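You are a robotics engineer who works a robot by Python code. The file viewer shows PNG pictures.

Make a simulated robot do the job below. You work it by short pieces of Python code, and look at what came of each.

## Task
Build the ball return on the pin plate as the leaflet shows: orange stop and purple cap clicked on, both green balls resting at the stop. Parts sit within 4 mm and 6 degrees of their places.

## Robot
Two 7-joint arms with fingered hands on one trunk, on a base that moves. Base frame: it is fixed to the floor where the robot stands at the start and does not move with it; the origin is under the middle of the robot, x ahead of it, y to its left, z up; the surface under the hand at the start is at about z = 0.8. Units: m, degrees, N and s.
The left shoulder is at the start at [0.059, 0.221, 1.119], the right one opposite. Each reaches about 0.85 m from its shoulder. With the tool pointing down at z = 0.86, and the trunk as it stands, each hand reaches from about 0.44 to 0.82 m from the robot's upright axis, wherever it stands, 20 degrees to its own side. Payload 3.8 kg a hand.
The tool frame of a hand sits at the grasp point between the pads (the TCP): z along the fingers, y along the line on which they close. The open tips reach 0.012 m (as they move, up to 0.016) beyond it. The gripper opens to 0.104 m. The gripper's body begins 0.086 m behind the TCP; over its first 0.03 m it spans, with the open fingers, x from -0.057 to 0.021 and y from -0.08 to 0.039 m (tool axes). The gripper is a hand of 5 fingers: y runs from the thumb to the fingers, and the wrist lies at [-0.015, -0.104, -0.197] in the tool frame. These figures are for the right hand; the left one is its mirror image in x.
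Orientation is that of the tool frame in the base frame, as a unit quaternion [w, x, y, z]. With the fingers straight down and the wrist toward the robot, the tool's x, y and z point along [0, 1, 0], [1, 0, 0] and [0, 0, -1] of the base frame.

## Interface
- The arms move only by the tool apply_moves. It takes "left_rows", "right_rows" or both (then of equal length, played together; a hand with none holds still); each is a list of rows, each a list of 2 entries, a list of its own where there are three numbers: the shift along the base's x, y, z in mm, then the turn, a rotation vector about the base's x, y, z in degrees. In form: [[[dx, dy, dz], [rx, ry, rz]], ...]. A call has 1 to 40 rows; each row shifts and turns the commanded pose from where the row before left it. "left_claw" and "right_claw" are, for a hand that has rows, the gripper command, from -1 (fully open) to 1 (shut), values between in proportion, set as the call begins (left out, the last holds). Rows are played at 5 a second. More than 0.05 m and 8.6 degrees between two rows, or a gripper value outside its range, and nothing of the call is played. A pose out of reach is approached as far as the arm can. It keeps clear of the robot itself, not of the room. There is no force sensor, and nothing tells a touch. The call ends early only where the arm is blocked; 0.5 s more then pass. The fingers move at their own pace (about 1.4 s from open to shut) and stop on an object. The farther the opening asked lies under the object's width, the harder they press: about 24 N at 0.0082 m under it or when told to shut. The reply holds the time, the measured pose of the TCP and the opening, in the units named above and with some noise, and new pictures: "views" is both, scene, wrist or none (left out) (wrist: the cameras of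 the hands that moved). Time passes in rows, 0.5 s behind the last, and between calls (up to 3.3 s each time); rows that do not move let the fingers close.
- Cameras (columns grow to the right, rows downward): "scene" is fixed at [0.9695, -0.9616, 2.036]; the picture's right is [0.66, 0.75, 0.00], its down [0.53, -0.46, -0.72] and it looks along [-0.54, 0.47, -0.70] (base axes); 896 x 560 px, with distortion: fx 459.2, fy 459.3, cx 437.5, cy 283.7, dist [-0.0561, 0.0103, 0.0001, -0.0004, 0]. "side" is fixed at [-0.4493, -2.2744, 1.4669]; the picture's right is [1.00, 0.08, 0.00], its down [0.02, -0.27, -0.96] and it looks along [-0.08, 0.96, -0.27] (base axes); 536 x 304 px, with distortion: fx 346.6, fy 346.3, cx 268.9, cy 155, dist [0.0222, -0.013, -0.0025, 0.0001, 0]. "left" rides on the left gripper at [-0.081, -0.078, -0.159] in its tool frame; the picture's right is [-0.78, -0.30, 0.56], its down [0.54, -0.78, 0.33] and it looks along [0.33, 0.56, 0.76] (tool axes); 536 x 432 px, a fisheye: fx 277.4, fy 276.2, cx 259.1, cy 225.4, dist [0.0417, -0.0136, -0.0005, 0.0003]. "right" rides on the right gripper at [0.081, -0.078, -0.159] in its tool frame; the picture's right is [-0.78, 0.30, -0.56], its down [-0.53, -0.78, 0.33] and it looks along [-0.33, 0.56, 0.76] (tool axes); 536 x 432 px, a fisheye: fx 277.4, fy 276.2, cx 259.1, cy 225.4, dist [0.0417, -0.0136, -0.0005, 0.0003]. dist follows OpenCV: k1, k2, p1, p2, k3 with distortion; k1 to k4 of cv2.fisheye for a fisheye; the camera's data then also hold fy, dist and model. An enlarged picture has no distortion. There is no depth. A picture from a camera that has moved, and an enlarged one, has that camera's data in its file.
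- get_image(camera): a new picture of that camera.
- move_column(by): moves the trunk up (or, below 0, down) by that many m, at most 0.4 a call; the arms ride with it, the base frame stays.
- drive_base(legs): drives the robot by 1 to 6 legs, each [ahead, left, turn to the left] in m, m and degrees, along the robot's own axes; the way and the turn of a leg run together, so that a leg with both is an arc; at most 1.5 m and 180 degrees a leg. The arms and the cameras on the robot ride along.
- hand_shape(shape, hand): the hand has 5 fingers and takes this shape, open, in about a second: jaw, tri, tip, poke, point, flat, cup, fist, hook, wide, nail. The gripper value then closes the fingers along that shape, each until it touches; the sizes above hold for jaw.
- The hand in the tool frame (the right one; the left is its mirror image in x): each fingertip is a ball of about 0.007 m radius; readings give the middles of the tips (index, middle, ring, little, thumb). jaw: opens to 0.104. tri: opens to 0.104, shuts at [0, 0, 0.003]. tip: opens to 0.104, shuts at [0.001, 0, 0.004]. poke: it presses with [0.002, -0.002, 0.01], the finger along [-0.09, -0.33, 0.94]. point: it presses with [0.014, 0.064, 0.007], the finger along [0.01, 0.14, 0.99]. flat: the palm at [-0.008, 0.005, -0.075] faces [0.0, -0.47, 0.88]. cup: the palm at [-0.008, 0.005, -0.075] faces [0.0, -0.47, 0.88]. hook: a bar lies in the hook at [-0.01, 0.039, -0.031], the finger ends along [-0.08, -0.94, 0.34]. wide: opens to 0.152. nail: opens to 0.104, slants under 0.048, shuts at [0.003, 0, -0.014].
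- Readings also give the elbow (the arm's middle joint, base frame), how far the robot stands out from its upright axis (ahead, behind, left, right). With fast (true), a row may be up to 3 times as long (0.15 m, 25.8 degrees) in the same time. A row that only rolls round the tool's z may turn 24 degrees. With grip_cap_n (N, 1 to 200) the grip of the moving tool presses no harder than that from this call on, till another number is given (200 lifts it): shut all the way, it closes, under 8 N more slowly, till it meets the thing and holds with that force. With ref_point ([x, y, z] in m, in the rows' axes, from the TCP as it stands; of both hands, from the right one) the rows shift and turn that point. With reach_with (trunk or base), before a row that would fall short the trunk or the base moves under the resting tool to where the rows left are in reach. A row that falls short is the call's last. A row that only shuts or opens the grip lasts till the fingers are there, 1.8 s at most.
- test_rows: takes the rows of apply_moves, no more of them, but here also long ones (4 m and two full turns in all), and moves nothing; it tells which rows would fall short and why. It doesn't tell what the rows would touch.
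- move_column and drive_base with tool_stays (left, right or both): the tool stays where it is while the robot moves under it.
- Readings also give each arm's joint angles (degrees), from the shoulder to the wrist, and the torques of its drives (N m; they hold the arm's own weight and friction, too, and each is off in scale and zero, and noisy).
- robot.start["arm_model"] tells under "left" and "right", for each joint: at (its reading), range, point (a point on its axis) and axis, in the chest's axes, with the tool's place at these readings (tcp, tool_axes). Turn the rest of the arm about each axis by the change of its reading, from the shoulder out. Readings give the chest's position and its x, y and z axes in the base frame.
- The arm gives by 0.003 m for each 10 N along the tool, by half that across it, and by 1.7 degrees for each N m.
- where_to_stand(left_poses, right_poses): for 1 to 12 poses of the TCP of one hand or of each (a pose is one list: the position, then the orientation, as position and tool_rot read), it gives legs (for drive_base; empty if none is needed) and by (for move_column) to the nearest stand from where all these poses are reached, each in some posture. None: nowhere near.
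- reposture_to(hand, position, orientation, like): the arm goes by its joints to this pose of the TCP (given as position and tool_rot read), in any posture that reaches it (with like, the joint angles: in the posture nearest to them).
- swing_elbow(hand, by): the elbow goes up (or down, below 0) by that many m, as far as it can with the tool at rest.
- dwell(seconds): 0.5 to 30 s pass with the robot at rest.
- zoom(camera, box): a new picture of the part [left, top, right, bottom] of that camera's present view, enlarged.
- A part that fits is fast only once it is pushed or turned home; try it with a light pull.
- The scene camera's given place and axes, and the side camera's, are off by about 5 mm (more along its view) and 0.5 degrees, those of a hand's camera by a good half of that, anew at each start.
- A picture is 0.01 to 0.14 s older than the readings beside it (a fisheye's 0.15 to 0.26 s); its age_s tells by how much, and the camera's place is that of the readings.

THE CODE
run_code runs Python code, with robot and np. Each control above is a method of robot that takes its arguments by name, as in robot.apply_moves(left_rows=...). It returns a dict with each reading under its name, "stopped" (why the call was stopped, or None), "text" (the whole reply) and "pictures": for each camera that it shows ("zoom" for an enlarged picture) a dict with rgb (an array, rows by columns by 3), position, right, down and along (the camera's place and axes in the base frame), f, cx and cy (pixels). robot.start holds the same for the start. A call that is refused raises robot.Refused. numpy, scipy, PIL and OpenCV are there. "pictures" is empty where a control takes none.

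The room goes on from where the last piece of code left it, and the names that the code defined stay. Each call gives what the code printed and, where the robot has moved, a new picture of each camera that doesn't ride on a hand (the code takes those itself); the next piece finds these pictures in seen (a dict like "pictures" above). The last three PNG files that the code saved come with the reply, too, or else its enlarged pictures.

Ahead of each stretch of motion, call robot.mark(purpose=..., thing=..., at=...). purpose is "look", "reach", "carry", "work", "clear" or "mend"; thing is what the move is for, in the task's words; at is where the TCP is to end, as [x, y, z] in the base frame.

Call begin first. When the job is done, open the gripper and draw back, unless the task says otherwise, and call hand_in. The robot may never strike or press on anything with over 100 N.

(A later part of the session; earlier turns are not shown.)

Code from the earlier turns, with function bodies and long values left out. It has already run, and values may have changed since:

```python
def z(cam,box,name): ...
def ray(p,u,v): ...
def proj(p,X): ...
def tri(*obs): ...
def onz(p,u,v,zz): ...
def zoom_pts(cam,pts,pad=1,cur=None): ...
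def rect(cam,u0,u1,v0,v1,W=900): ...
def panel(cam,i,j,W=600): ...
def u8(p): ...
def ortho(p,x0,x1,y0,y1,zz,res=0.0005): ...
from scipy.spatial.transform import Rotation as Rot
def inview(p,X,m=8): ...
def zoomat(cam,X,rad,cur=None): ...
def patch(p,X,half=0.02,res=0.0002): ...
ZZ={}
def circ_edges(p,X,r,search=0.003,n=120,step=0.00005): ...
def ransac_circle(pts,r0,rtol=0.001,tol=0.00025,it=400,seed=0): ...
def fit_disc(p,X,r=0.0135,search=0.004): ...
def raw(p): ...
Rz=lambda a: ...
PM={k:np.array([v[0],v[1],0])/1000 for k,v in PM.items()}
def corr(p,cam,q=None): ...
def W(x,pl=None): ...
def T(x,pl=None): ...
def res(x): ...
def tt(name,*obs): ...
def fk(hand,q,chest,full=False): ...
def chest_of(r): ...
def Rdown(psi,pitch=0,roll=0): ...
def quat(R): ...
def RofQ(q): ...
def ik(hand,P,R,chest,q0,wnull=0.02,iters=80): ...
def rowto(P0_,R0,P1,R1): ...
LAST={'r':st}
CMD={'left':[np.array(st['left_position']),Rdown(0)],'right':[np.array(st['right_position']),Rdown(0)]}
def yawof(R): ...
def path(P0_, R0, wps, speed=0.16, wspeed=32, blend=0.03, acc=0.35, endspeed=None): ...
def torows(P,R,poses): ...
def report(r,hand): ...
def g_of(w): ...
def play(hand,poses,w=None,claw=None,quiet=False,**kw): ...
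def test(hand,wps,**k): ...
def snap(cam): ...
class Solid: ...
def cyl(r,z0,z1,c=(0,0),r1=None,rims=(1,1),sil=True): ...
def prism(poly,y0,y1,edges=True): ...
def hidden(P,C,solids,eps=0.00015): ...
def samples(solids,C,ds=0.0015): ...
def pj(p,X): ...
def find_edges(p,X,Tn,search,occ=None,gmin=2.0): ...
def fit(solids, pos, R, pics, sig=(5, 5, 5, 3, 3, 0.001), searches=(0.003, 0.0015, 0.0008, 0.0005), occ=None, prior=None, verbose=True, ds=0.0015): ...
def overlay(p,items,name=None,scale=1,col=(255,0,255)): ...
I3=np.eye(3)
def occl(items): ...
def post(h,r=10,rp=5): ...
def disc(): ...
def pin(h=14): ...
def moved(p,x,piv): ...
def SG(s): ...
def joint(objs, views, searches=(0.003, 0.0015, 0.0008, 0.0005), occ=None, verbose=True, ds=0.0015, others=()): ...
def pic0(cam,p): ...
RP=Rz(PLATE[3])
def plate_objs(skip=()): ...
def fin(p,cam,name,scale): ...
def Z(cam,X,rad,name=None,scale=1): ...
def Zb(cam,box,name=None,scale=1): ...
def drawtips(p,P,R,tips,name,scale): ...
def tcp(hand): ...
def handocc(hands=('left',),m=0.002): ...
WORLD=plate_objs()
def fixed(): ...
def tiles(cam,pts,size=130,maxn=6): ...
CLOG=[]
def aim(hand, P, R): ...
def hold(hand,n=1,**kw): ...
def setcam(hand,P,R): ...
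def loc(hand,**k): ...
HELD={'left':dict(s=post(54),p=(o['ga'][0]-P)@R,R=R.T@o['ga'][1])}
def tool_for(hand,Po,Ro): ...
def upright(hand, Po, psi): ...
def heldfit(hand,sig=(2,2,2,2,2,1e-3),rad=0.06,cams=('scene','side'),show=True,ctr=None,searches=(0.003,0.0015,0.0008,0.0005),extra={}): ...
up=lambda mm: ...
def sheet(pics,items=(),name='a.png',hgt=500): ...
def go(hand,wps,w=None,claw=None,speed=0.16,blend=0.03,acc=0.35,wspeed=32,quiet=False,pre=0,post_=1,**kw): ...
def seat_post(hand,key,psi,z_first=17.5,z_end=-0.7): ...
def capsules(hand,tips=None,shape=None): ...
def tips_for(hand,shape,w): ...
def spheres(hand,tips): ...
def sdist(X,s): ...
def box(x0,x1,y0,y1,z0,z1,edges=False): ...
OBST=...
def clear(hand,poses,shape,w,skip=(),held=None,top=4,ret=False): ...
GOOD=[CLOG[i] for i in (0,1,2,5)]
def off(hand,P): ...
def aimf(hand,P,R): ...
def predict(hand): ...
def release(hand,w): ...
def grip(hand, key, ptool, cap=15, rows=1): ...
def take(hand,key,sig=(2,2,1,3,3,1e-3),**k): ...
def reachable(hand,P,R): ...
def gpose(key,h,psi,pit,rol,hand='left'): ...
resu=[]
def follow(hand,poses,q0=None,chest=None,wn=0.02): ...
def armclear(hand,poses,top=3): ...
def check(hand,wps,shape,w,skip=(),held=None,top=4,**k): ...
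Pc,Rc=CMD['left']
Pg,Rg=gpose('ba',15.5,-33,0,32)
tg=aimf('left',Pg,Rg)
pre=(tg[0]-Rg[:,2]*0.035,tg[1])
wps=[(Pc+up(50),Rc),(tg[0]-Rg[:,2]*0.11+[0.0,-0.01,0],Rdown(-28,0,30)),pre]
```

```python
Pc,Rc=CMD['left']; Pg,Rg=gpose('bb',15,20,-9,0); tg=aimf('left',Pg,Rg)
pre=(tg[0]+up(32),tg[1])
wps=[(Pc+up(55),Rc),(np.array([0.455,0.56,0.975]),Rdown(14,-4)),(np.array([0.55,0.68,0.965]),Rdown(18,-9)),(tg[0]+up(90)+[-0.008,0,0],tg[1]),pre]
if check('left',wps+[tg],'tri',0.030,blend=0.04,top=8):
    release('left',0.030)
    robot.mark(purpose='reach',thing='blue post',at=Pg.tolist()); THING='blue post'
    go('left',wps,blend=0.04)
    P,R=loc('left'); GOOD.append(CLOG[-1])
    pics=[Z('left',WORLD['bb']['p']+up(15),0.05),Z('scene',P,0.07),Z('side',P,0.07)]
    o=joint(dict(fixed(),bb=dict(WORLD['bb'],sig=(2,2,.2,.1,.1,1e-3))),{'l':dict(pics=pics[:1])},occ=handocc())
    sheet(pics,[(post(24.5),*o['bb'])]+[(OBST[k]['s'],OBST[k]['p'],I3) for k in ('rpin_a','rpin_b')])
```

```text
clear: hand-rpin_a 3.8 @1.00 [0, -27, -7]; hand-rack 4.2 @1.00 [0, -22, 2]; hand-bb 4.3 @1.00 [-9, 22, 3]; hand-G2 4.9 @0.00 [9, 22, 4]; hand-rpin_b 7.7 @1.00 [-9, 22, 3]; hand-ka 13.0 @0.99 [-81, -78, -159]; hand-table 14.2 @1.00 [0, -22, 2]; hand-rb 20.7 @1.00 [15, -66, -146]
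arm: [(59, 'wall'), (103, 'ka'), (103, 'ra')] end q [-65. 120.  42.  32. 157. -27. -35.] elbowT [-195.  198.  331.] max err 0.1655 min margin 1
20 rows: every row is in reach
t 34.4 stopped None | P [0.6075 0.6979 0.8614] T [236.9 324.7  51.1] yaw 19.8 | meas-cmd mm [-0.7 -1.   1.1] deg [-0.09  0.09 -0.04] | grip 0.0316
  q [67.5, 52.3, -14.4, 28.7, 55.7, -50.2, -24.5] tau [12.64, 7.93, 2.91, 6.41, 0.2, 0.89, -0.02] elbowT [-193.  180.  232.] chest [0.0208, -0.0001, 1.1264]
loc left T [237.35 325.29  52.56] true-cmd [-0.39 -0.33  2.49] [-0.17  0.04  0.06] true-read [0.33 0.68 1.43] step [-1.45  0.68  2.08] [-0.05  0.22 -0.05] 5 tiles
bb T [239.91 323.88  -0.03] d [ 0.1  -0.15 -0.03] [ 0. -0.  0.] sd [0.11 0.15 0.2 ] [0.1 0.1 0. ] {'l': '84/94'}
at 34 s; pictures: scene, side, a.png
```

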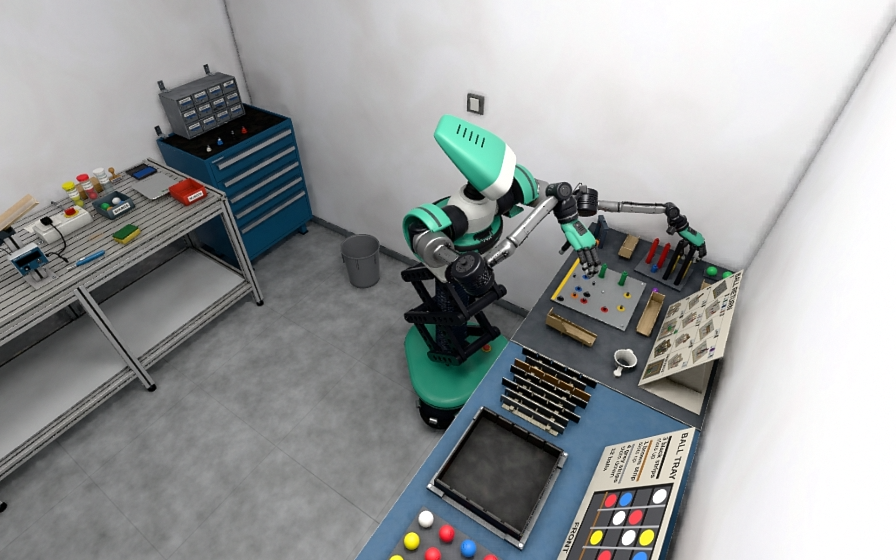

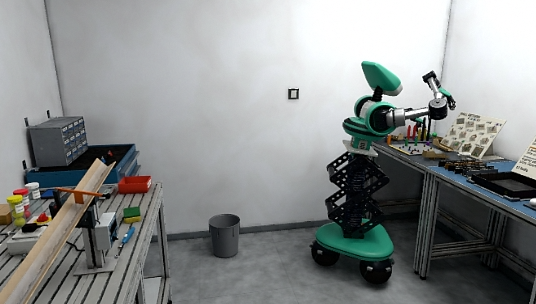

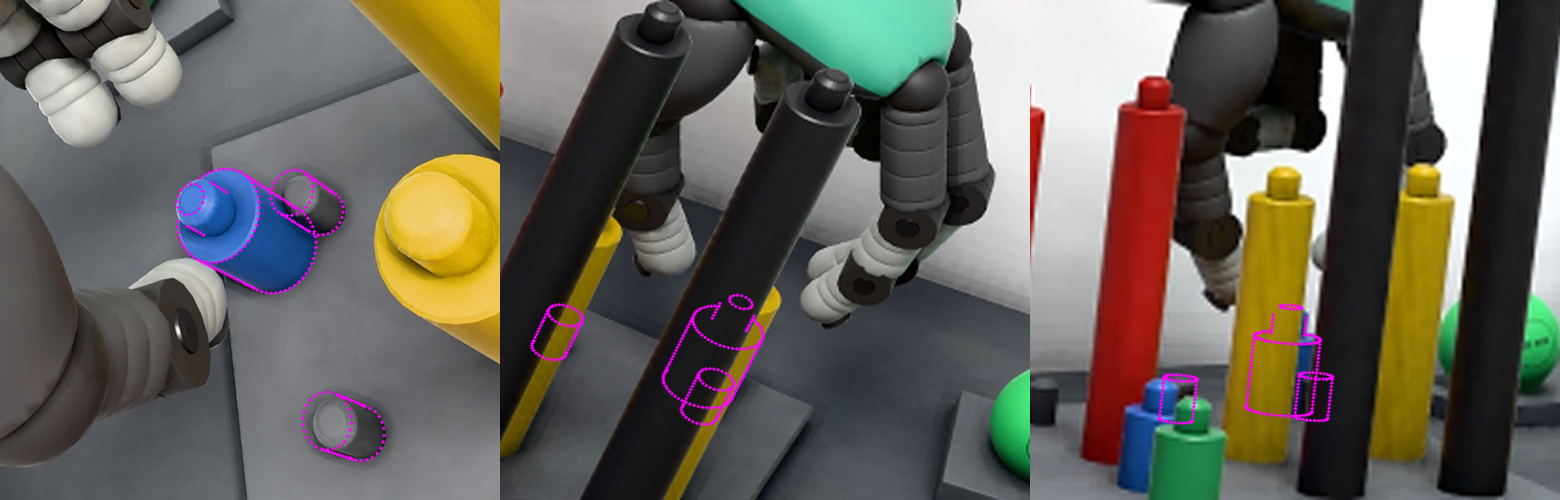

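```python
Pg,Rg=gpose('bb',15,20,-9,0); tg=aim('left',Pg,Rg)
clear('left',[(Pg,Rg)]*2,'tri',0.012,skip=('bb','table'))
if check('left',[tg],'tri',0.030):
    go('left',[tg],speed=0.06,acc=0.2)
    P,R=loc('left'); GOOD.append(CLOG[-1]); e=(Pg-P)@R*1000; print('err in tool',e.round(1))
    if np.abs(e).max()<2.2:
        r=hold('left',1,claw=1,grip_cap_n=12); print(r['left_fingertips'])
        take('left','bb',sig=(2,2,1,6,6,1e-3),cams=('scene',),rad=0.05)
```

```text
clear: hand-rpin_b -0.6 @0.00 [-9, 13, 3]; hand-rack 5.3 @0.00 [0, -13, 2]; hand-rpin_a 10.2 @0.00 [0, -24, -16]; hand-ka 11.8 @0.00 [-81, -78, -159]
clear: hand-rack 1.4 @1.00 [0, -22, 2]; hand-rpin_a 2.7 @1.00 [0, -28, -10]; hand-bb 4.1 @1.00 [0, -22, 2]; hand-rpin_b 7.9 @1.00 [-9, 22, 3]
arm: [(30, 'ra'), (41, 'rb'), (61, 'gate0')] end q [ 72.  49. -14.  17.  57. -44. -32.] elbowT [-179.  166.  241.] max err 0.0000 min margin 15
4 rows: every row is in reach
t 35.6 stopped None | P [0.6086 0.6965 0.8259] T [237.5 323.1  15.6] yaw 19.8 | meas-cmd mm [-1.2 -1.4  0.3] deg [-0.24  0.38 -0.09] | grip 0.0316
  q [71.2, 48.8, -13.9, 18.3, 56.4, -45.1, -31.7] tau [13.9, 6.22, 2.38, 6.77, 0.36, 0.83, -0.06] elbowT [-178.  169.  240.] chest [0.0207, -0.0001, 1.1264]
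loc left T [239.82 323.46  18.34] true-cmd [ 0.92 -0.48  3.  ] [-0.09  0.19  0.02] true-read [2.1  0.96 2.7 ] step [0.88 0.2  1.66] [ 0.07  0.17 -0.04] 6 tiles
err in tool [ 0.6 -1.2  0.3]
t 36.9 stopped None | P [0.61   0.6976 0.8263] T [239.2 323.8  16. ] yaw 19.9 | meas-cmd mm [ 0.2 -0.3  0.7] deg [-0.22  0.22 -0.  ] | grip 0.0151
  q [71.7, 48.7, -14.0, 17.6, 56.3, -44.9, -32.1] tau [13.61, 6.05, 1.94, 5.47, 0.18, 0.46, -0.05] elbowT [-179.  167.  241.] chest [0.0208, 0.0, 1.1264]
[[-0.0092, 0.0115, 0.0034], [0.0098, 0.0124, 0.0031], [0.0251, -0.007, -0.0548], [0.0358, -0.0076, -0.0626], [-0.0008, -0.0176, 0.0038]]
loc left T [240.1  323.42  15.55] true-cmd [ 1.19 -0.45  0.21] [-0.12  0.25 -0.02] true-read [ 0.98 -0.11 -0.49] step [-0.1  -0.37 -1.94] [-0.03  0.06 -0.04] 5 tiles
held T [237.84 323.77  -0.78] d [-1.87 -0.8  -0.78] [ 0.54 -0.15 -0.  ] sd [0.62 0.85 0.71] [1.22 1.03 0.  ] {'left': '57/64'}
held in tool [ 0.5 -4.7 15.8] tilt(T) [-0.29 -0.48] yawT -15.22
at 37 s; pictures: scene, side, a.png
```

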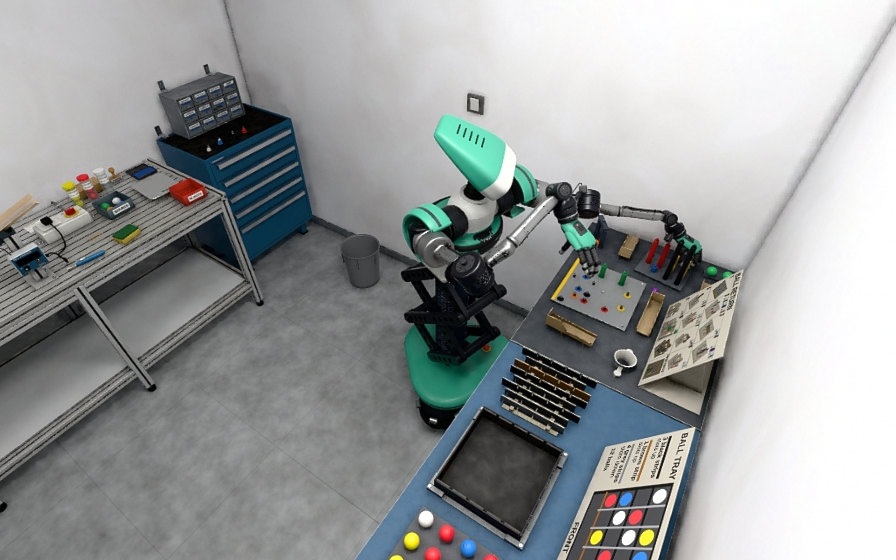

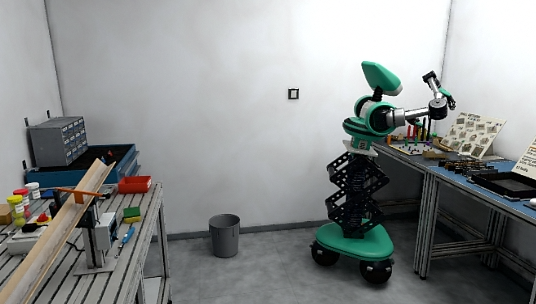

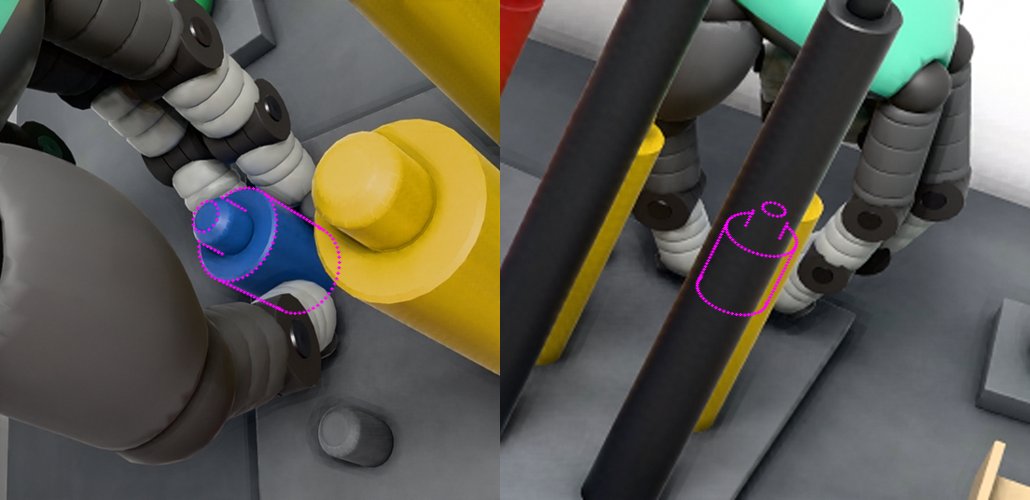

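```python
def upright(hand,Po,psi,pit=0,rol=0):
    h=HELD[hand]; R=Rdown(psi,pit,rol); ax=R@h['R'][:,2]; rv=np.cross(ax,[0,0,1.]); rv*=np.arcsin(np.linalg.norm(rv))/max(np.linalg.norm(rv),1e-9); R=Rot.from_rotvec(rv).as_matrix()@R
    return Po-R@h['p'],R
Pc,Rc=CMD['left']
tgt=aimf('left',*upright('left',W(PM['b1'])+up(22),-45,-9))
wps=[(Pc+up(35),Rc),(Pc+up(100)+[-0.012,0,0],Rc),(np.array([0.54,0.68,0.975]),Rdown(16,-9)),(np.array([0.455,0.56,0.975]),Rdown(0,-9)),(tgt[0]+up(65)+[0.01,0.02,0],Rdown(-42,-9)),tgt]
if check('left',wps,'tri',0.013,held=HELD['left'],blend=0.04,top=8):
    robot.mark(purpose='carry',thing='blue post',at=tgt[0].tolist())
    go('left',wps,blend=0.04)
    P,R=loc('left'); GOOD.append(CLOG[-1]); po,Ro=heldfit('left',sig=(2,2,2,5,5,1e-3),rad=0.05); print('off pin',(T(po)-PM['b1'])*1000)
```

```text
clear: part-rack -1.1 @0.00 [-7, -11, 15]; hand-rpin_b -0.1 @0.00 [-9, 14, 3]; part-rpin_b 0.1 @0.00 [-9, 2, 2]; hand-rack 2.7 @0.00 [0, -14, 2]; part-pin_b1 6.3 @1.00 [5, 4, 17]; hand-rpin_a 8.1 @0.00 [0, -24, -16]; part-table 8.9 @0.00 [-7, -11, 15]; hand-pin_b1 10.9 @1.00 [0, -14, 2]
arm: [(30, 'ra'), (41, 'rb'), (55, 'wall')] end q [-19.  50.  25. 133.  78. -65. -27.] elbowT [-414.  249.  141.] max err 0.0000 min margin 11
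24 rows: every row is in reach
t 42.2 stopped None | P [0.3905 0.265  0.8487] T [-86.2 -36.1  38.4] yaw -44.8 | meas-cmd mm [-0.4  0.   2.1] deg [-0.12  0.11  0.14] | grip 0.0133
  q [-12.8, 41.8, 23.9, 132.9, 73.7, -73.3, -28.7] tau [4.15, 5.87, 4.81, 4.65, 0.4, 0.86, -0.09] elbowT [-418.  220.  106.] chest [0.0206, -0.0001, 1.1264]
loc left T [-84.71 -38.85  38.76] true-cmd [ 1.74 -2.28  2.44] [-0.13  0.18  0.07] true-read [ 2.14 -2.32  0.32] step [ 0.33 -2.25  0.04] [0.02 0.17 0.06] 4 tiles
held T [-85.06 -38.48  22.29] d [ 0.96 -1.66 -0.14] [-4.68  1.46  0.  ] sd [0.2  0.16 0.14] [0.41 0.53 0.  ] {'left': '55/59', 'scene': '7/7', 'side': '35/62'}
held in tool [ 0.01 -2.89 16.22] tilt(T) [2.79 4.06] yawT -79.98
off pin [-0.0556 -3.4787 22.2922]
at 42 s; pictures: scene, side, a.png
```

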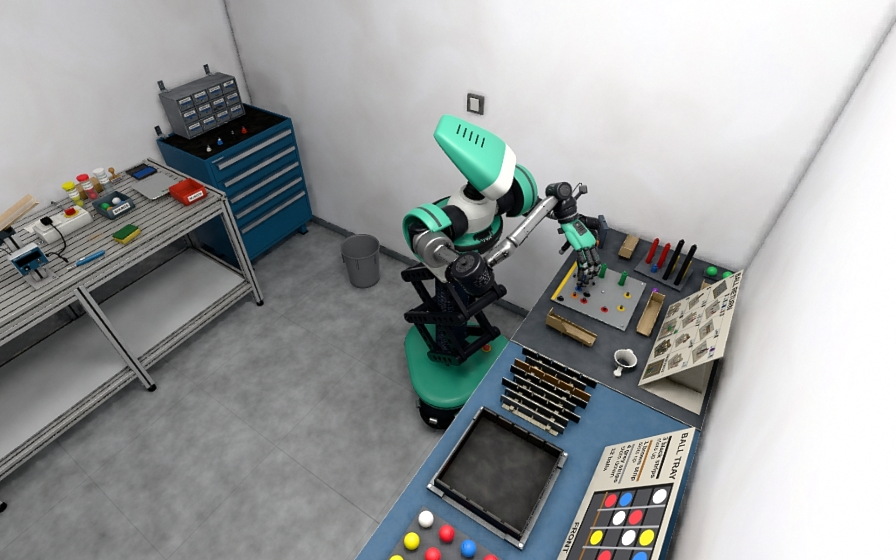

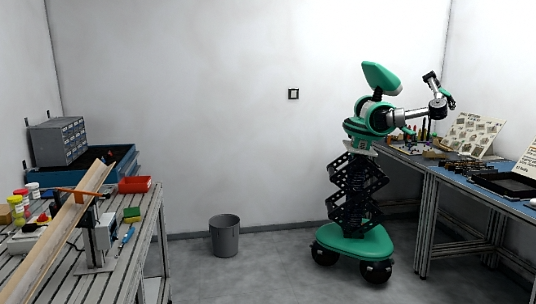

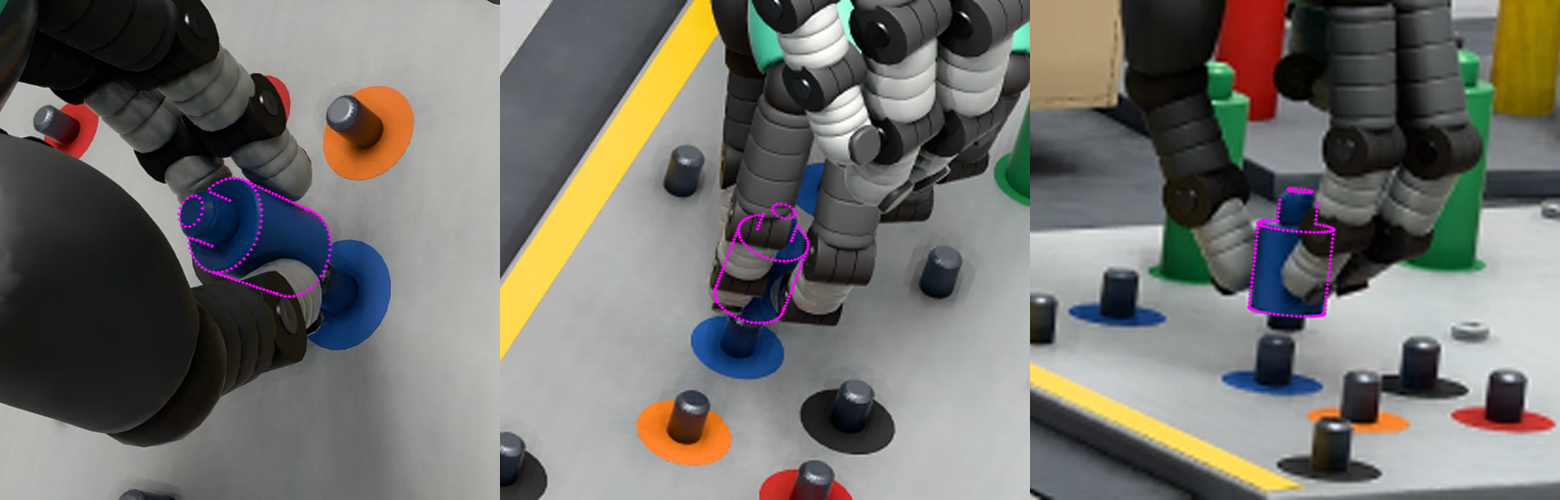

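```python
Am=np.vstack([np.hstack([np.eye(3),c[2]]) for c in GOOD]); bm=np.concatenate([c[1]-c[5] for c in GOOD])
sol=np.linalg.lstsq(np.vstack([Am,0.1*np.eye(6)]),np.r_[bm,np.zeros(6)],rcond=None)[0]; print(sol*1000,((Am@sol-bm)*1000).round(1).reshape(-1,3))
HB={'left':sol[3:]*[1,1,0],'right':np.zeros(3)}
def off(hand,P,R=None):
    c=[c for c in GOOD if c[0]==hand]; w_=np.array([1/(np.linalg.norm(x[1]-P)+0.02)**4 for x in c]); w_/=w_.sum()
    R=CMD[hand][1] if R is None else R
    return sum(a_*(x[1]-x[3]+(R-x[2])@HB[hand]) for a_,x in zip(w_,c)),Rot.from_rotvec(sum(a_*Rot.from_matrix(x[2]@x[4].T).as_rotvec() for a_,x in zip(w_,c))).as_matrix()
def aimf(hand,P,R):
    d,Rd=off(hand,np.array(P),R); return np.array(P)-d,Rd.T@R
def predict(hand):
    snap(hand); c=[c for c in CLOG if c[0]==hand]
    if not c: return tcp(hand)
    d,Rd=off(hand,CMD[hand][0]); P=CMD[hand][0]+d; R=Rd@CMD[hand][1]
    P2=np.array(LAST['r'][hand+'_position'])+np.mean([x[1]-x[5]+(R-x[2])@HB[hand] for x in c[-4:]],0)
    P=0.5*(P+P2) if np.linalg.norm(P-P2)<0.003 else P2
    setcam(hand,P,R); return P,R
a1=aim('left',*upright('left',W(PM['b1'])+up(17),-45,-5))
robot.mark(purpose='carry',thing='blue post',at=(a1[0]-up(17.5)).tolist())
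go('left',[a1],speed=0.025,acc=0.2,wspeed=12)
P,R=loc('left'); po,Ro=heldfit('left',sig=(2,2,2,5,5,1e-3),rad=0.05); print('off pin',(T(po)-PM['b1'])*1000)
```

```text
[-0.8588 -1.4545 -0.9874  1.2927  3.14   -1.3567] [[ 0.1 -1.2  1.2]
 [-0.1  0.5  0.3]
 [-0.4  0.3  1.1]
 [-0.1 -0.3 -0.3]
 [-0.2  0.3  0.6]
 [ 0.3  0.9 -0.9]
 [ 1.1  0.1 -0.6]
 [-0.7 -0.2 -1.9]
 [-0.  -0.3  0.5]]
t 43.3 stopped None | P [0.3894 0.2665 0.8438] T [-86.8 -34.3  33.5] yaw -45.3 | meas-cmd mm [-0.2 -0.5  2.6] deg [0.05 0.26 0.16] | grip 0.0128
  q [-14.1, 42.6, 23.0, 135.2, 68.5, -72.5, -28.3] tau [4.28, 6.3, 5.13, 4.73, 0.4, 0.82, -0.12] elbowT [-421.  221.  109.] chest [0.0206, -0.0001, 1.1264]
loc left T [-84.34 -36.13  33.19] true-cmd [ 2.71 -1.58  2.24] [-0.02  0.22  0.11] true-read [ 2.88 -1.1  -0.35] step [ 1.    1.26 -0.74] [0.1  0.04 0.04] 4 tiles
held T [-84.33 -34.37  17.34] d [-0.48  0.07  0.55] [ 0.06 -0.03 -0.  ] sd [0.27 0.2  0.14] [0.49 0.69 0.  ] {'left': '45/51', 'scene': '3/3', 'side': '35/58'}
held in tool [-0.24 -3.21 15.62] tilt(T) [-0.04 -0.16] yawT -80.00
off pin [ 0.6703  0.6329 17.344 ]
at 43 s; pictures: scene, side, a.png
```

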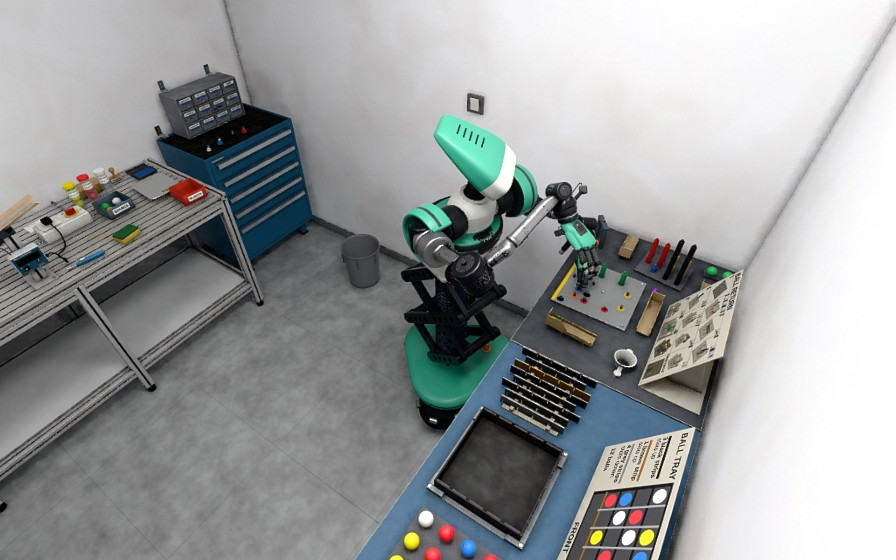

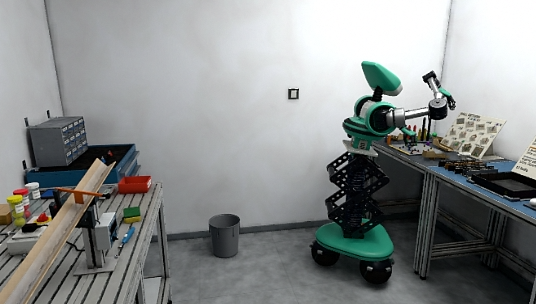

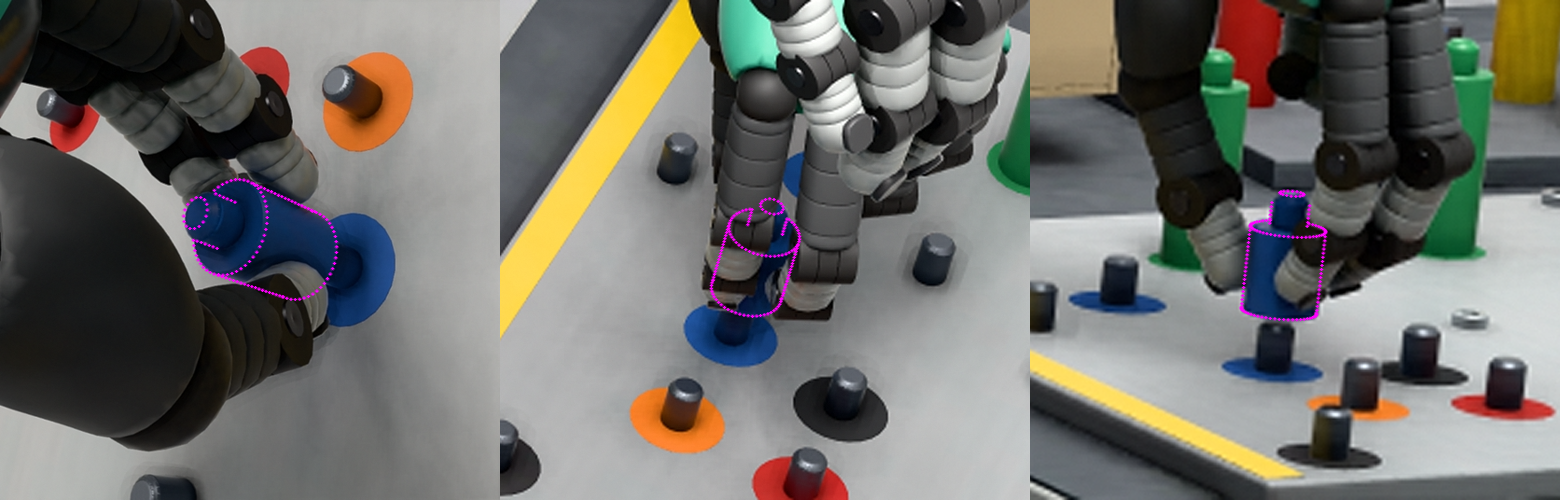

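```python
def lower(hand,po,target,over=0.6,speed=0.025,frac=0.25):
    Pc,Rc=CMD[hand]; d=target-po; d[2]-=over/1000
    return go(hand,[(Pc+[d[0],d[1],d[2]*frac],Rc),(Pc+d,Rc)],speed=speed,blend=0.002,acc=0.2)
lower('left',po,W(PM['b1']),frac=0.15)
P,R=loc('left'); po,Ro=heldfit('left',sig=(2,2,2,5,5,1e-3),rad=0.05); print('off pin',(T(po)-PM['b1'])*1000)
```

```text
t 45.0 stopped None | P [0.388  0.2655 0.8252] T [-88.4 -34.9  14.9] yaw -45.3 | meas-cmd mm [-1.1 -0.7  1.9] deg [-0.01  0.11  0.16] | grip 0.0126
  q [-15.7, 41.4, 21.6, 134.3, 66.9, -70.3, -30.2] tau [3.51, 5.92, 4.01, 4.71, 0.67, 0.35, 0.02] elbowT [-429.  220.  108.] chest [0.0207, 0.0, 1.1264]
loc left T [-85.76 -36.64  15.98] true-cmd [ 1.95 -1.67  2.98] [-0.02  0.12  0.1 ] true-read [ 3.04 -0.96  1.04] step [0.46 1.07 0.53] [ 0.1  -0.06  0.03] 3 tiles
held T [-88.91 -35.25  -0.25] d [-2.97 -1.19 -0.39] [-2.22  7.11  0.  ] sd [0.43 0.35 0.25] [0.75 0.92 0.  ] {'left': '45/53', 'side': '13/52'}
held in tool [-3.2  -4.49 15.66] tilt(T) [7.29 0.14] yawT -80.09
off pin [-3.9098 -0.2497 -0.2548]
at 45 s; pictures: scene, side, a.png
```

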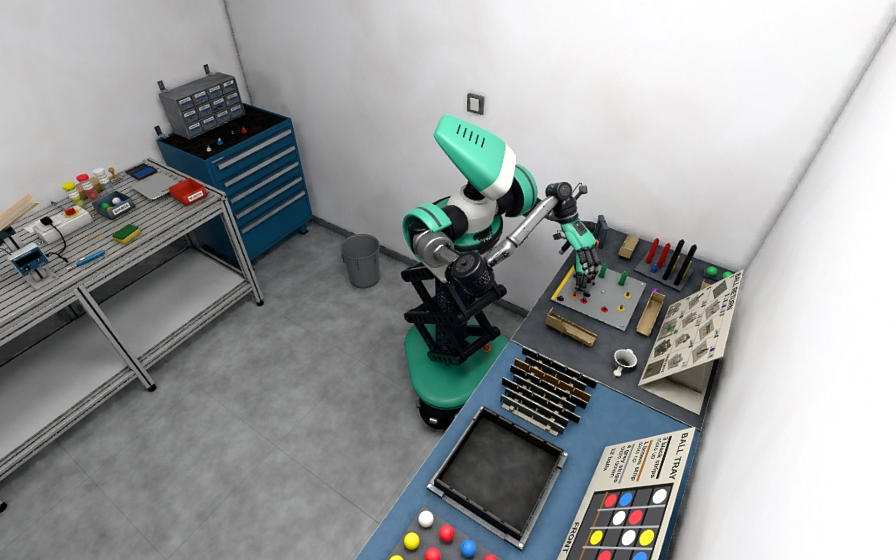

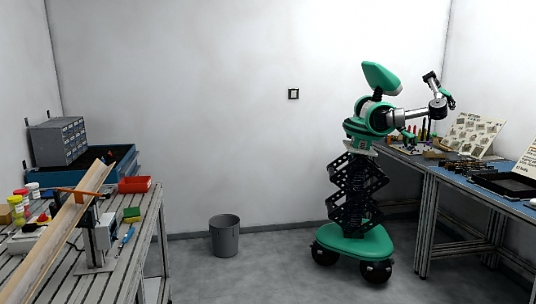

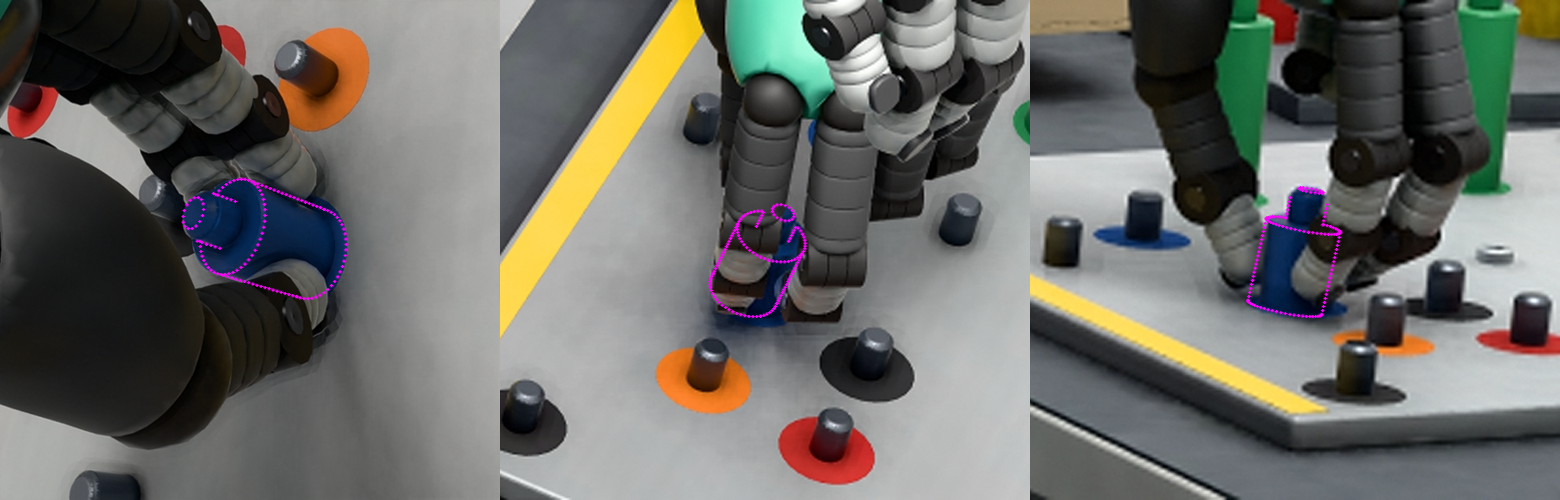

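```python
release('left',0.030)
WORLD['B1']=dict(s=post(24.5),p=W(PM['b1']),R=I3); WORLD.pop('pin_b1')
r0=LAST['r']
robot.mark(purpose='clear',thing='blue post',at=(CMD['left'][0]+up(120)).tolist())
r=robot.move_column(by=0.12); LAST['r']=r; print(r['text'])
for h in ('left','right'): print(h,(np.array(r[h+'_position'])-r0[h+'_position'])*1000)
```

```text
t: 48.5
left_position: [0.3886, 0.2664, 0.9432]
left_tool_rot: [0.037, 0.923, 0.38, 0.053]
left_grip_width: 0.0315
left_shape: tri
left_fingertips: [[-0.0094, 0.0221, 0.0037], [0.0098, 0.0217, 0.0043], [0.0254, -0.0067, -0.0557], [0.0377, -0.0086, -0.0623], [-0.0006, -0.0219, 0.0035]]
left_joint angles: [-16.3, 50.3, 13.1, 127.3, 68.6, -63.3, -27.1]
left_joint torques: [5.96, 7.14, 6.2, 4.89, 0.4, 0.71, 0.02]
left_elbow: [-0.0096, 0.4508, 1.0687]
right_position: [0.4793, 0.0193, 1.2692]
right_tool_rot: [0.0, 0.706, 0.708, 0.001]
right_grip_width: 0.1037
right_shape: jaw
right_fingertips: [[0.0063, 0.0581, 0.0026], [-0.0114, 0.0584, 0.0043], [-0.028, 0.0586, 0.0009], [-0.0427, 0.0568, -0.0189], [0.0004, -0.059, 0.0023]]
right_joint angles: [113.0, 19.7, -76.1, 92.9, -105.6, 98.3, -109.8]
right_joint torques: [14.59, -0.2, 9.67, -2.97, -0.76, -0.13, -0.03]
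right_elbow: [0.2879, -0.2916, 1.3509]
trunk travel left (down, up): [-0.32, 0.136]
robot x, y, heading: [-0.0019, 0.0015, -0.1]
stands out: [0.556, 0.316, 0.527, 0.36]
chest position: [-0.0151, -0.0001, 1.2501]
chest axes: [[0.9987, 0.0, -0.0507], [0.0, 1.0, 0.0], [0.0507, 0.0, 0.9987]]
left [  0.7   1.1 118.4]
right [ -0.1  -0.6 116.7]
at 49 s; pictures: scene, side
```

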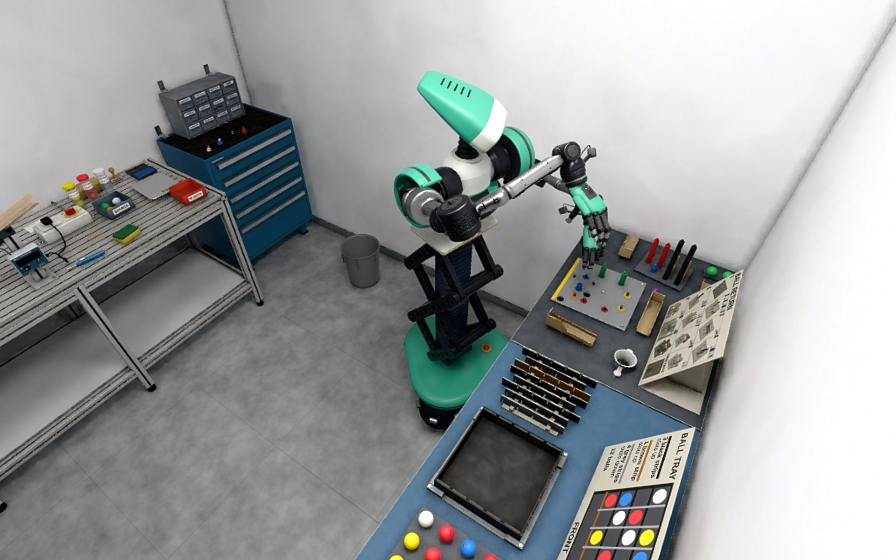

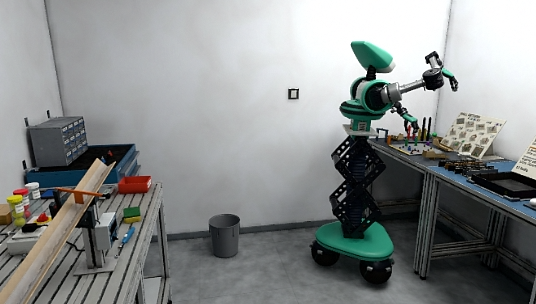

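```python
for h in ('left','right'): CMD[h][0]=CMD[h][0]+up(120)
P,R=loc('left'); GOOD.append(CLOG[-1])
pics=[Z('left',W([-0.05,0.03,0.02]),0.12),Z('scene',W([-0.02,0.03,0.02]),0.1),Z('side',W([-0.02,0.03,0.02]),0.1)]
objs=fixed()
for k in ('G1','G2','B1'): objs[k]['sig']=(1,1,.5,1,1,1e-3)
for k in ('pin_p1','pin_p2'): objs[k]['sig']=(1,1,.1,.01,.01,1e-3)
o=joint(objs,{p['cam']:dict(pics=[p]) for p in pics},occ=handocc(),searches=(0.0015,0.0008,0.0005))
sheet(pics,[(objs[k]['s'],*o[k]) for k in o])
Pc,Rc=CMD['left']; Pg,Rg=gpose('ba',15.5,-33,0,32); tg=aimf('left',Pg,Rg)
pre=(tg[0]-Rg[:,2]*0.04,tg[1])
wps=[(np.array([0.45,0.45,0.94]),Rdown(-38,0,22)),(tg[0]-Rg[:,2]*0.09,tg[1]),pre]
check('left',wps+[tg],'tri',0.031,blend=0.04,top=8)
for key,psi in (('b2',-33),('b2',-20),('b2',-10),('b2',0)):
    Rp=Rdown(psi,0,32); Pp=W(PM[key])+up(15.5)-Rp@np.array([0,0.0008,0.003])
    print(key,psi,reachable('left',Pp,Rp),reachable('left',Pp+up(60),Rp)); clear('left',[(Pp+up(60),Rp),(Pp,Rp)],'tri',0.029,skip=('pin_'+key,'table'),top=5); armclear('left',path(Pc,Rc,[(Pp,Rp)]))
```

```text
loc left T [-86.17 -36.11 135.84] true-cmd [ 1.41 -1.27  2.83] [-0.12  0.16  0.08] true-read [ 1.9  -1.46  2.9 ] step [-0.46  0.99  1.58] [0.01 0.02 0.03] 5 tiles
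pin_p1 T [-45.32  24.95   0.  ] d [-0.3  -0.13  0.  ] [ 0. -0.  0.] sd [0.4  0.79 0.1 ] [0.01 0.01 0.  ] {'left': '3/23', 'scene': '8/17'}
pin_p2 T [-125.38   24.72   -0.  ] d [-0.29 -0.37 -0.  ] [ 0. -0. -0.] sd [0.29 0.43 0.1 ] [0.01 0.01 0.  ] {'left': '6/24', 'scene': '7/17', 'side': '3/18'}
G1 T [45.26 84.53  0.46] d [ 0.38 -0.39  0.46] [-0.22 -0.05  0.  ] sd [0.11 0.18 0.13] [0.23 0.16 0.  ] {'left': '70/149', 'scene': '109/151', 'side': '64/152'}
G2 T [-35.22  84.89   0.32] d [-0.18 -0.16  0.32] [-0.19  0.06  0.  ] sd [0.11 0.15 0.13] [0.21 0.17 0.  ] {'left': '101/145', 'scene': '101/149', 'side': '61/149'}
B1 T [-85.36 -35.07   0.32] d [-0.33 -0.16  0.32] [-0.01  0.1   0.  ] sd [0.13 0.15 0.13] [0.41 0.37 0.  ] {'left': '86/119', 'scene': '83/109', 'side': '35/110'}
clear: hand-ba 1.8 @1.00 [-9, 22, 3]; hand-rack 2.4 @1.00 [-9, 22, 3]; hand-ra 2.7 @1.00 [5, -32, -16]; hand-ka 7.2 @1.00 [14, 34, -9]; hand-rb 8.3 @1.00 [41, -4, -43]; hand-table 12.4 @1.00 [-9, 22, 3]; hand-ya 22.7 @1.00 [51, 16, -38]; hand-chuteA 29.2 @0.96 [-5, -33, -69]
arm: [(42, 'gate0'), (70, 'ra'), (80, 'chuteA')] end q [ 15.  48.  -2.  64.  68. -38. -73.] elbowT [-328.  210.  254.] max err 0.0000 min margin 17
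15 rows: every row is in reach
b2 -33 every row is in reach every row is in reach
clear: hand-plate 3.2 @1.00 [-9, 22, 3]; hand-pin_p1 10.0 @1.00 [9, 26, -1]; hand-B1 18.5 @1.00 [-15, 35, -35]; hand-pin_p2 24.5 @1.00 [-5, -31, -16]; hand-G2 32.7 @1.00 [51, 16, -38]
arm: [(113, 'wall'), (138, 'plate'), (148, 'gate0')] end q [-32.  31.   8. 126.  15. -45. -26.] elbowT [-523.  199.  219.] max err 0.0000 min margin 14
b2 -20 every row is in reach every row is in reach
clear: hand-plate 3.2 @1.00 [-9, 22, 3]; hand-pin_p1 8.8 @1.00 [4, 33, -9]; hand-pin_p2 17.7 @1.00 [-5, -31, -16]; hand-B1 20.3 @1.00 [-15, 35, -35]; hand-G2 29.0 @1.00 [51, 16, -38]
arm: [(113, 'wall'), (138, 'plate'), (147, 'pin_p2')] end q [-28.  28.   3. 127.  -1. -53.  -8.] elbowT [-517.  181.  204.] max err 0.0000 min margin 13
b2 -10 every row is in reach every row is in reach
clear: hand-plate 3.2 @1.00 [-9, 22, 3]; hand-pin_p1 7.3 @1.00 [4, 33, -9]; hand-pin_p2 12.9 @1.00 [-5, -31, -16]; hand-B1 24.7 @1.00 [-15, 35, -35]; hand-G2 27.3 @1.00 [51, 16, -38]
arm: [(113, 'wall'), (138, 'plate'), (146, 'pin_p2')] end q [-24.  28.  -2. 126. -11. -61.   4.] elbowT [-504.  172.  194.] max err 0.0000 min margin 12
b2 0 every row is in reach every row is in reach
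clear: hand-plate 3.2 @1.00 [-9, 22, 3]; hand-pin_p1 6.0 @1.00 [-11, 29, -10]; hand-pin_p2 9.1 @1.00 [-5, -31, -16]; hand-G2 26.8 @1.00 [51, 16, -38]; hand-B1 31.0 @1.00 [-15, 35, -35]
arm: [(113, 'wall'), (138, 'plate'), (145, 'B1')] end q [-20.  27.  -6. 124. -18. -70.  14.] elbowT [-486.  163.  186.] max err 0.0000 min margin 12
at 49 s; pictures: scene, side, a.png
```

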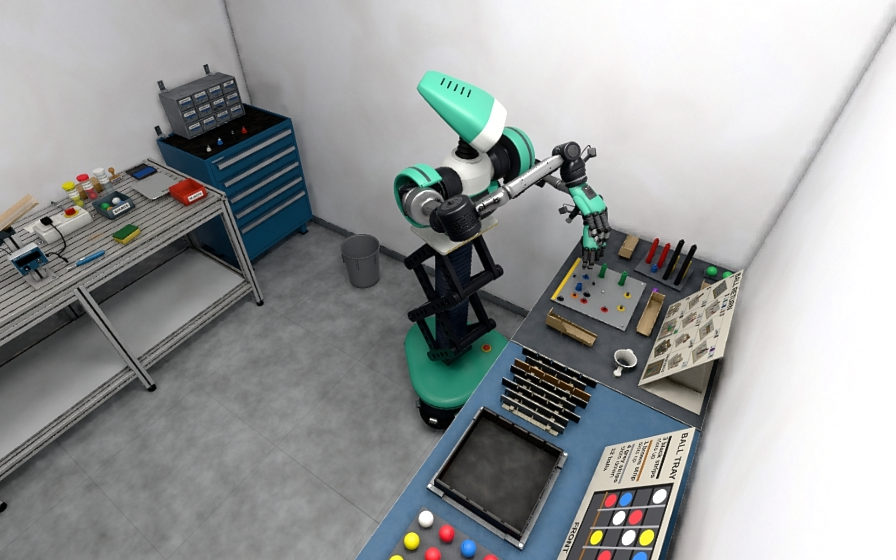

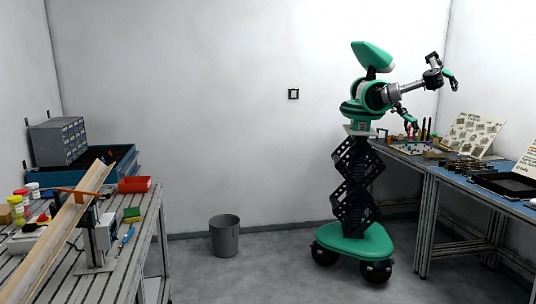

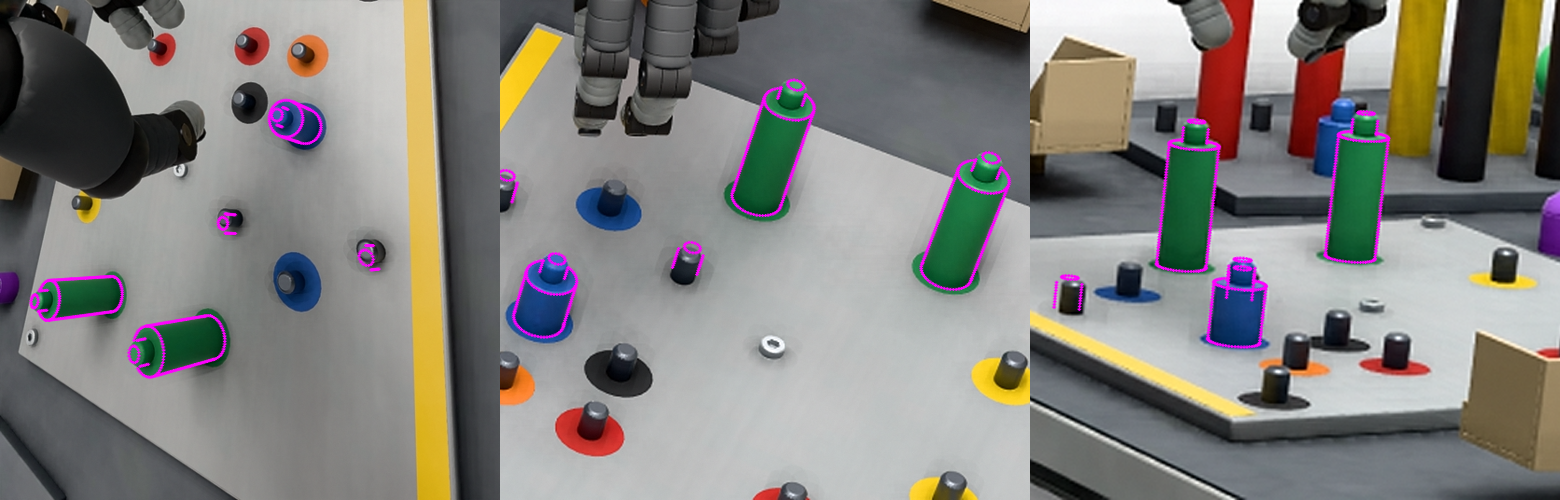

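```python
objs={k:dict(s=[cyl(5,0,12.5,rims=(1,1)),cyl(5,12.5,14.5,r1=3,rims=(0,1))],p=W(PM[k])+RP@[0,-0.003,0],R=RP,sig=(3,3,.1,.01,.01,1e-3),ds=0.0008) for k in ('p1','p2')}
pp=[Z('left',W(PM[k])+up(7),0.02) for k in ('p1','p2')]+[Z('scene',W([-0.085,0.025,0.007]),0.05)]+[pic0('left',ZZ['left',k]) for k in ('p1','p2')]
o=joint(objs,{'a':dict(pics=pp[:2]),'s':dict(pics=pp[2:3]),'b':dict(pics=pp[3:])},searches=(0.002,0.001,0.0005))
sheet(pp[:3],[(objs[k]['s'],*o[k]) for k in o],'b.png')
robot.mark(purpose='reach',thing='blue post',at=Pg.tolist())
go('left',wps,blend=0.04)
P,R=loc('left'); GOOD.append(CLOG[-1])
sheet([Z('left',WORLD['ba']['p']+up(30),0.07),Z('scene',P+up(20),0.09),Z('side',P+up(30),0.09)],[(post(24.5),WORLD['ba']['p'],I3)])
```

```text
p1 T [-45.14  22.03  -0.  ] d [-0.14 -0.01 -0.  ] [ 0. -0.  0.] sd [0.06 0.05 0.08] [0.01 0.01 0.  ] {'a': '86/108', 's': '68/110', 'b': '95/112'}
p2 T [-125.09   22.05    0.01] d [-0.1   0.03  0.01] [ 0. -0. -0.] sd [0.05 0.04 0.08] [0.01 0.01 0.  ] {'a': '94/111', 's': '76/108', 'b': '98/112'}
t 51.7 stopped None | P [0.5158 0.5647 0.8618] T [113.4 220.3  51.5] yaw -33.1 | meas-cmd mm [-1.4 -0.7  0.3] deg [-0.16 -0.16 -0.08] | grip 0.0315
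  q [6.1, 52.5, 2.6, 76.7, 63.6, -40.9, -61.7] tau [9.34, 11.35, 6.49, 5.03, 0.15, 0.9, 0.07] elbowT [-350.  232.  260.] chest [-0.0153, 0.0001, 1.25]
loc left T [115.55 218.31  55.18] true-cmd [ 1.13 -1.97  3.9 ] [-0.08 -0.12 -0.01] true-read [ 2.58 -1.31  3.64] step [-0.23  0.55  2.84] [ 0.02  0.09 -0.06] 6 tiles
at 52 s; pictures: scene, side, b.png, a.png
```

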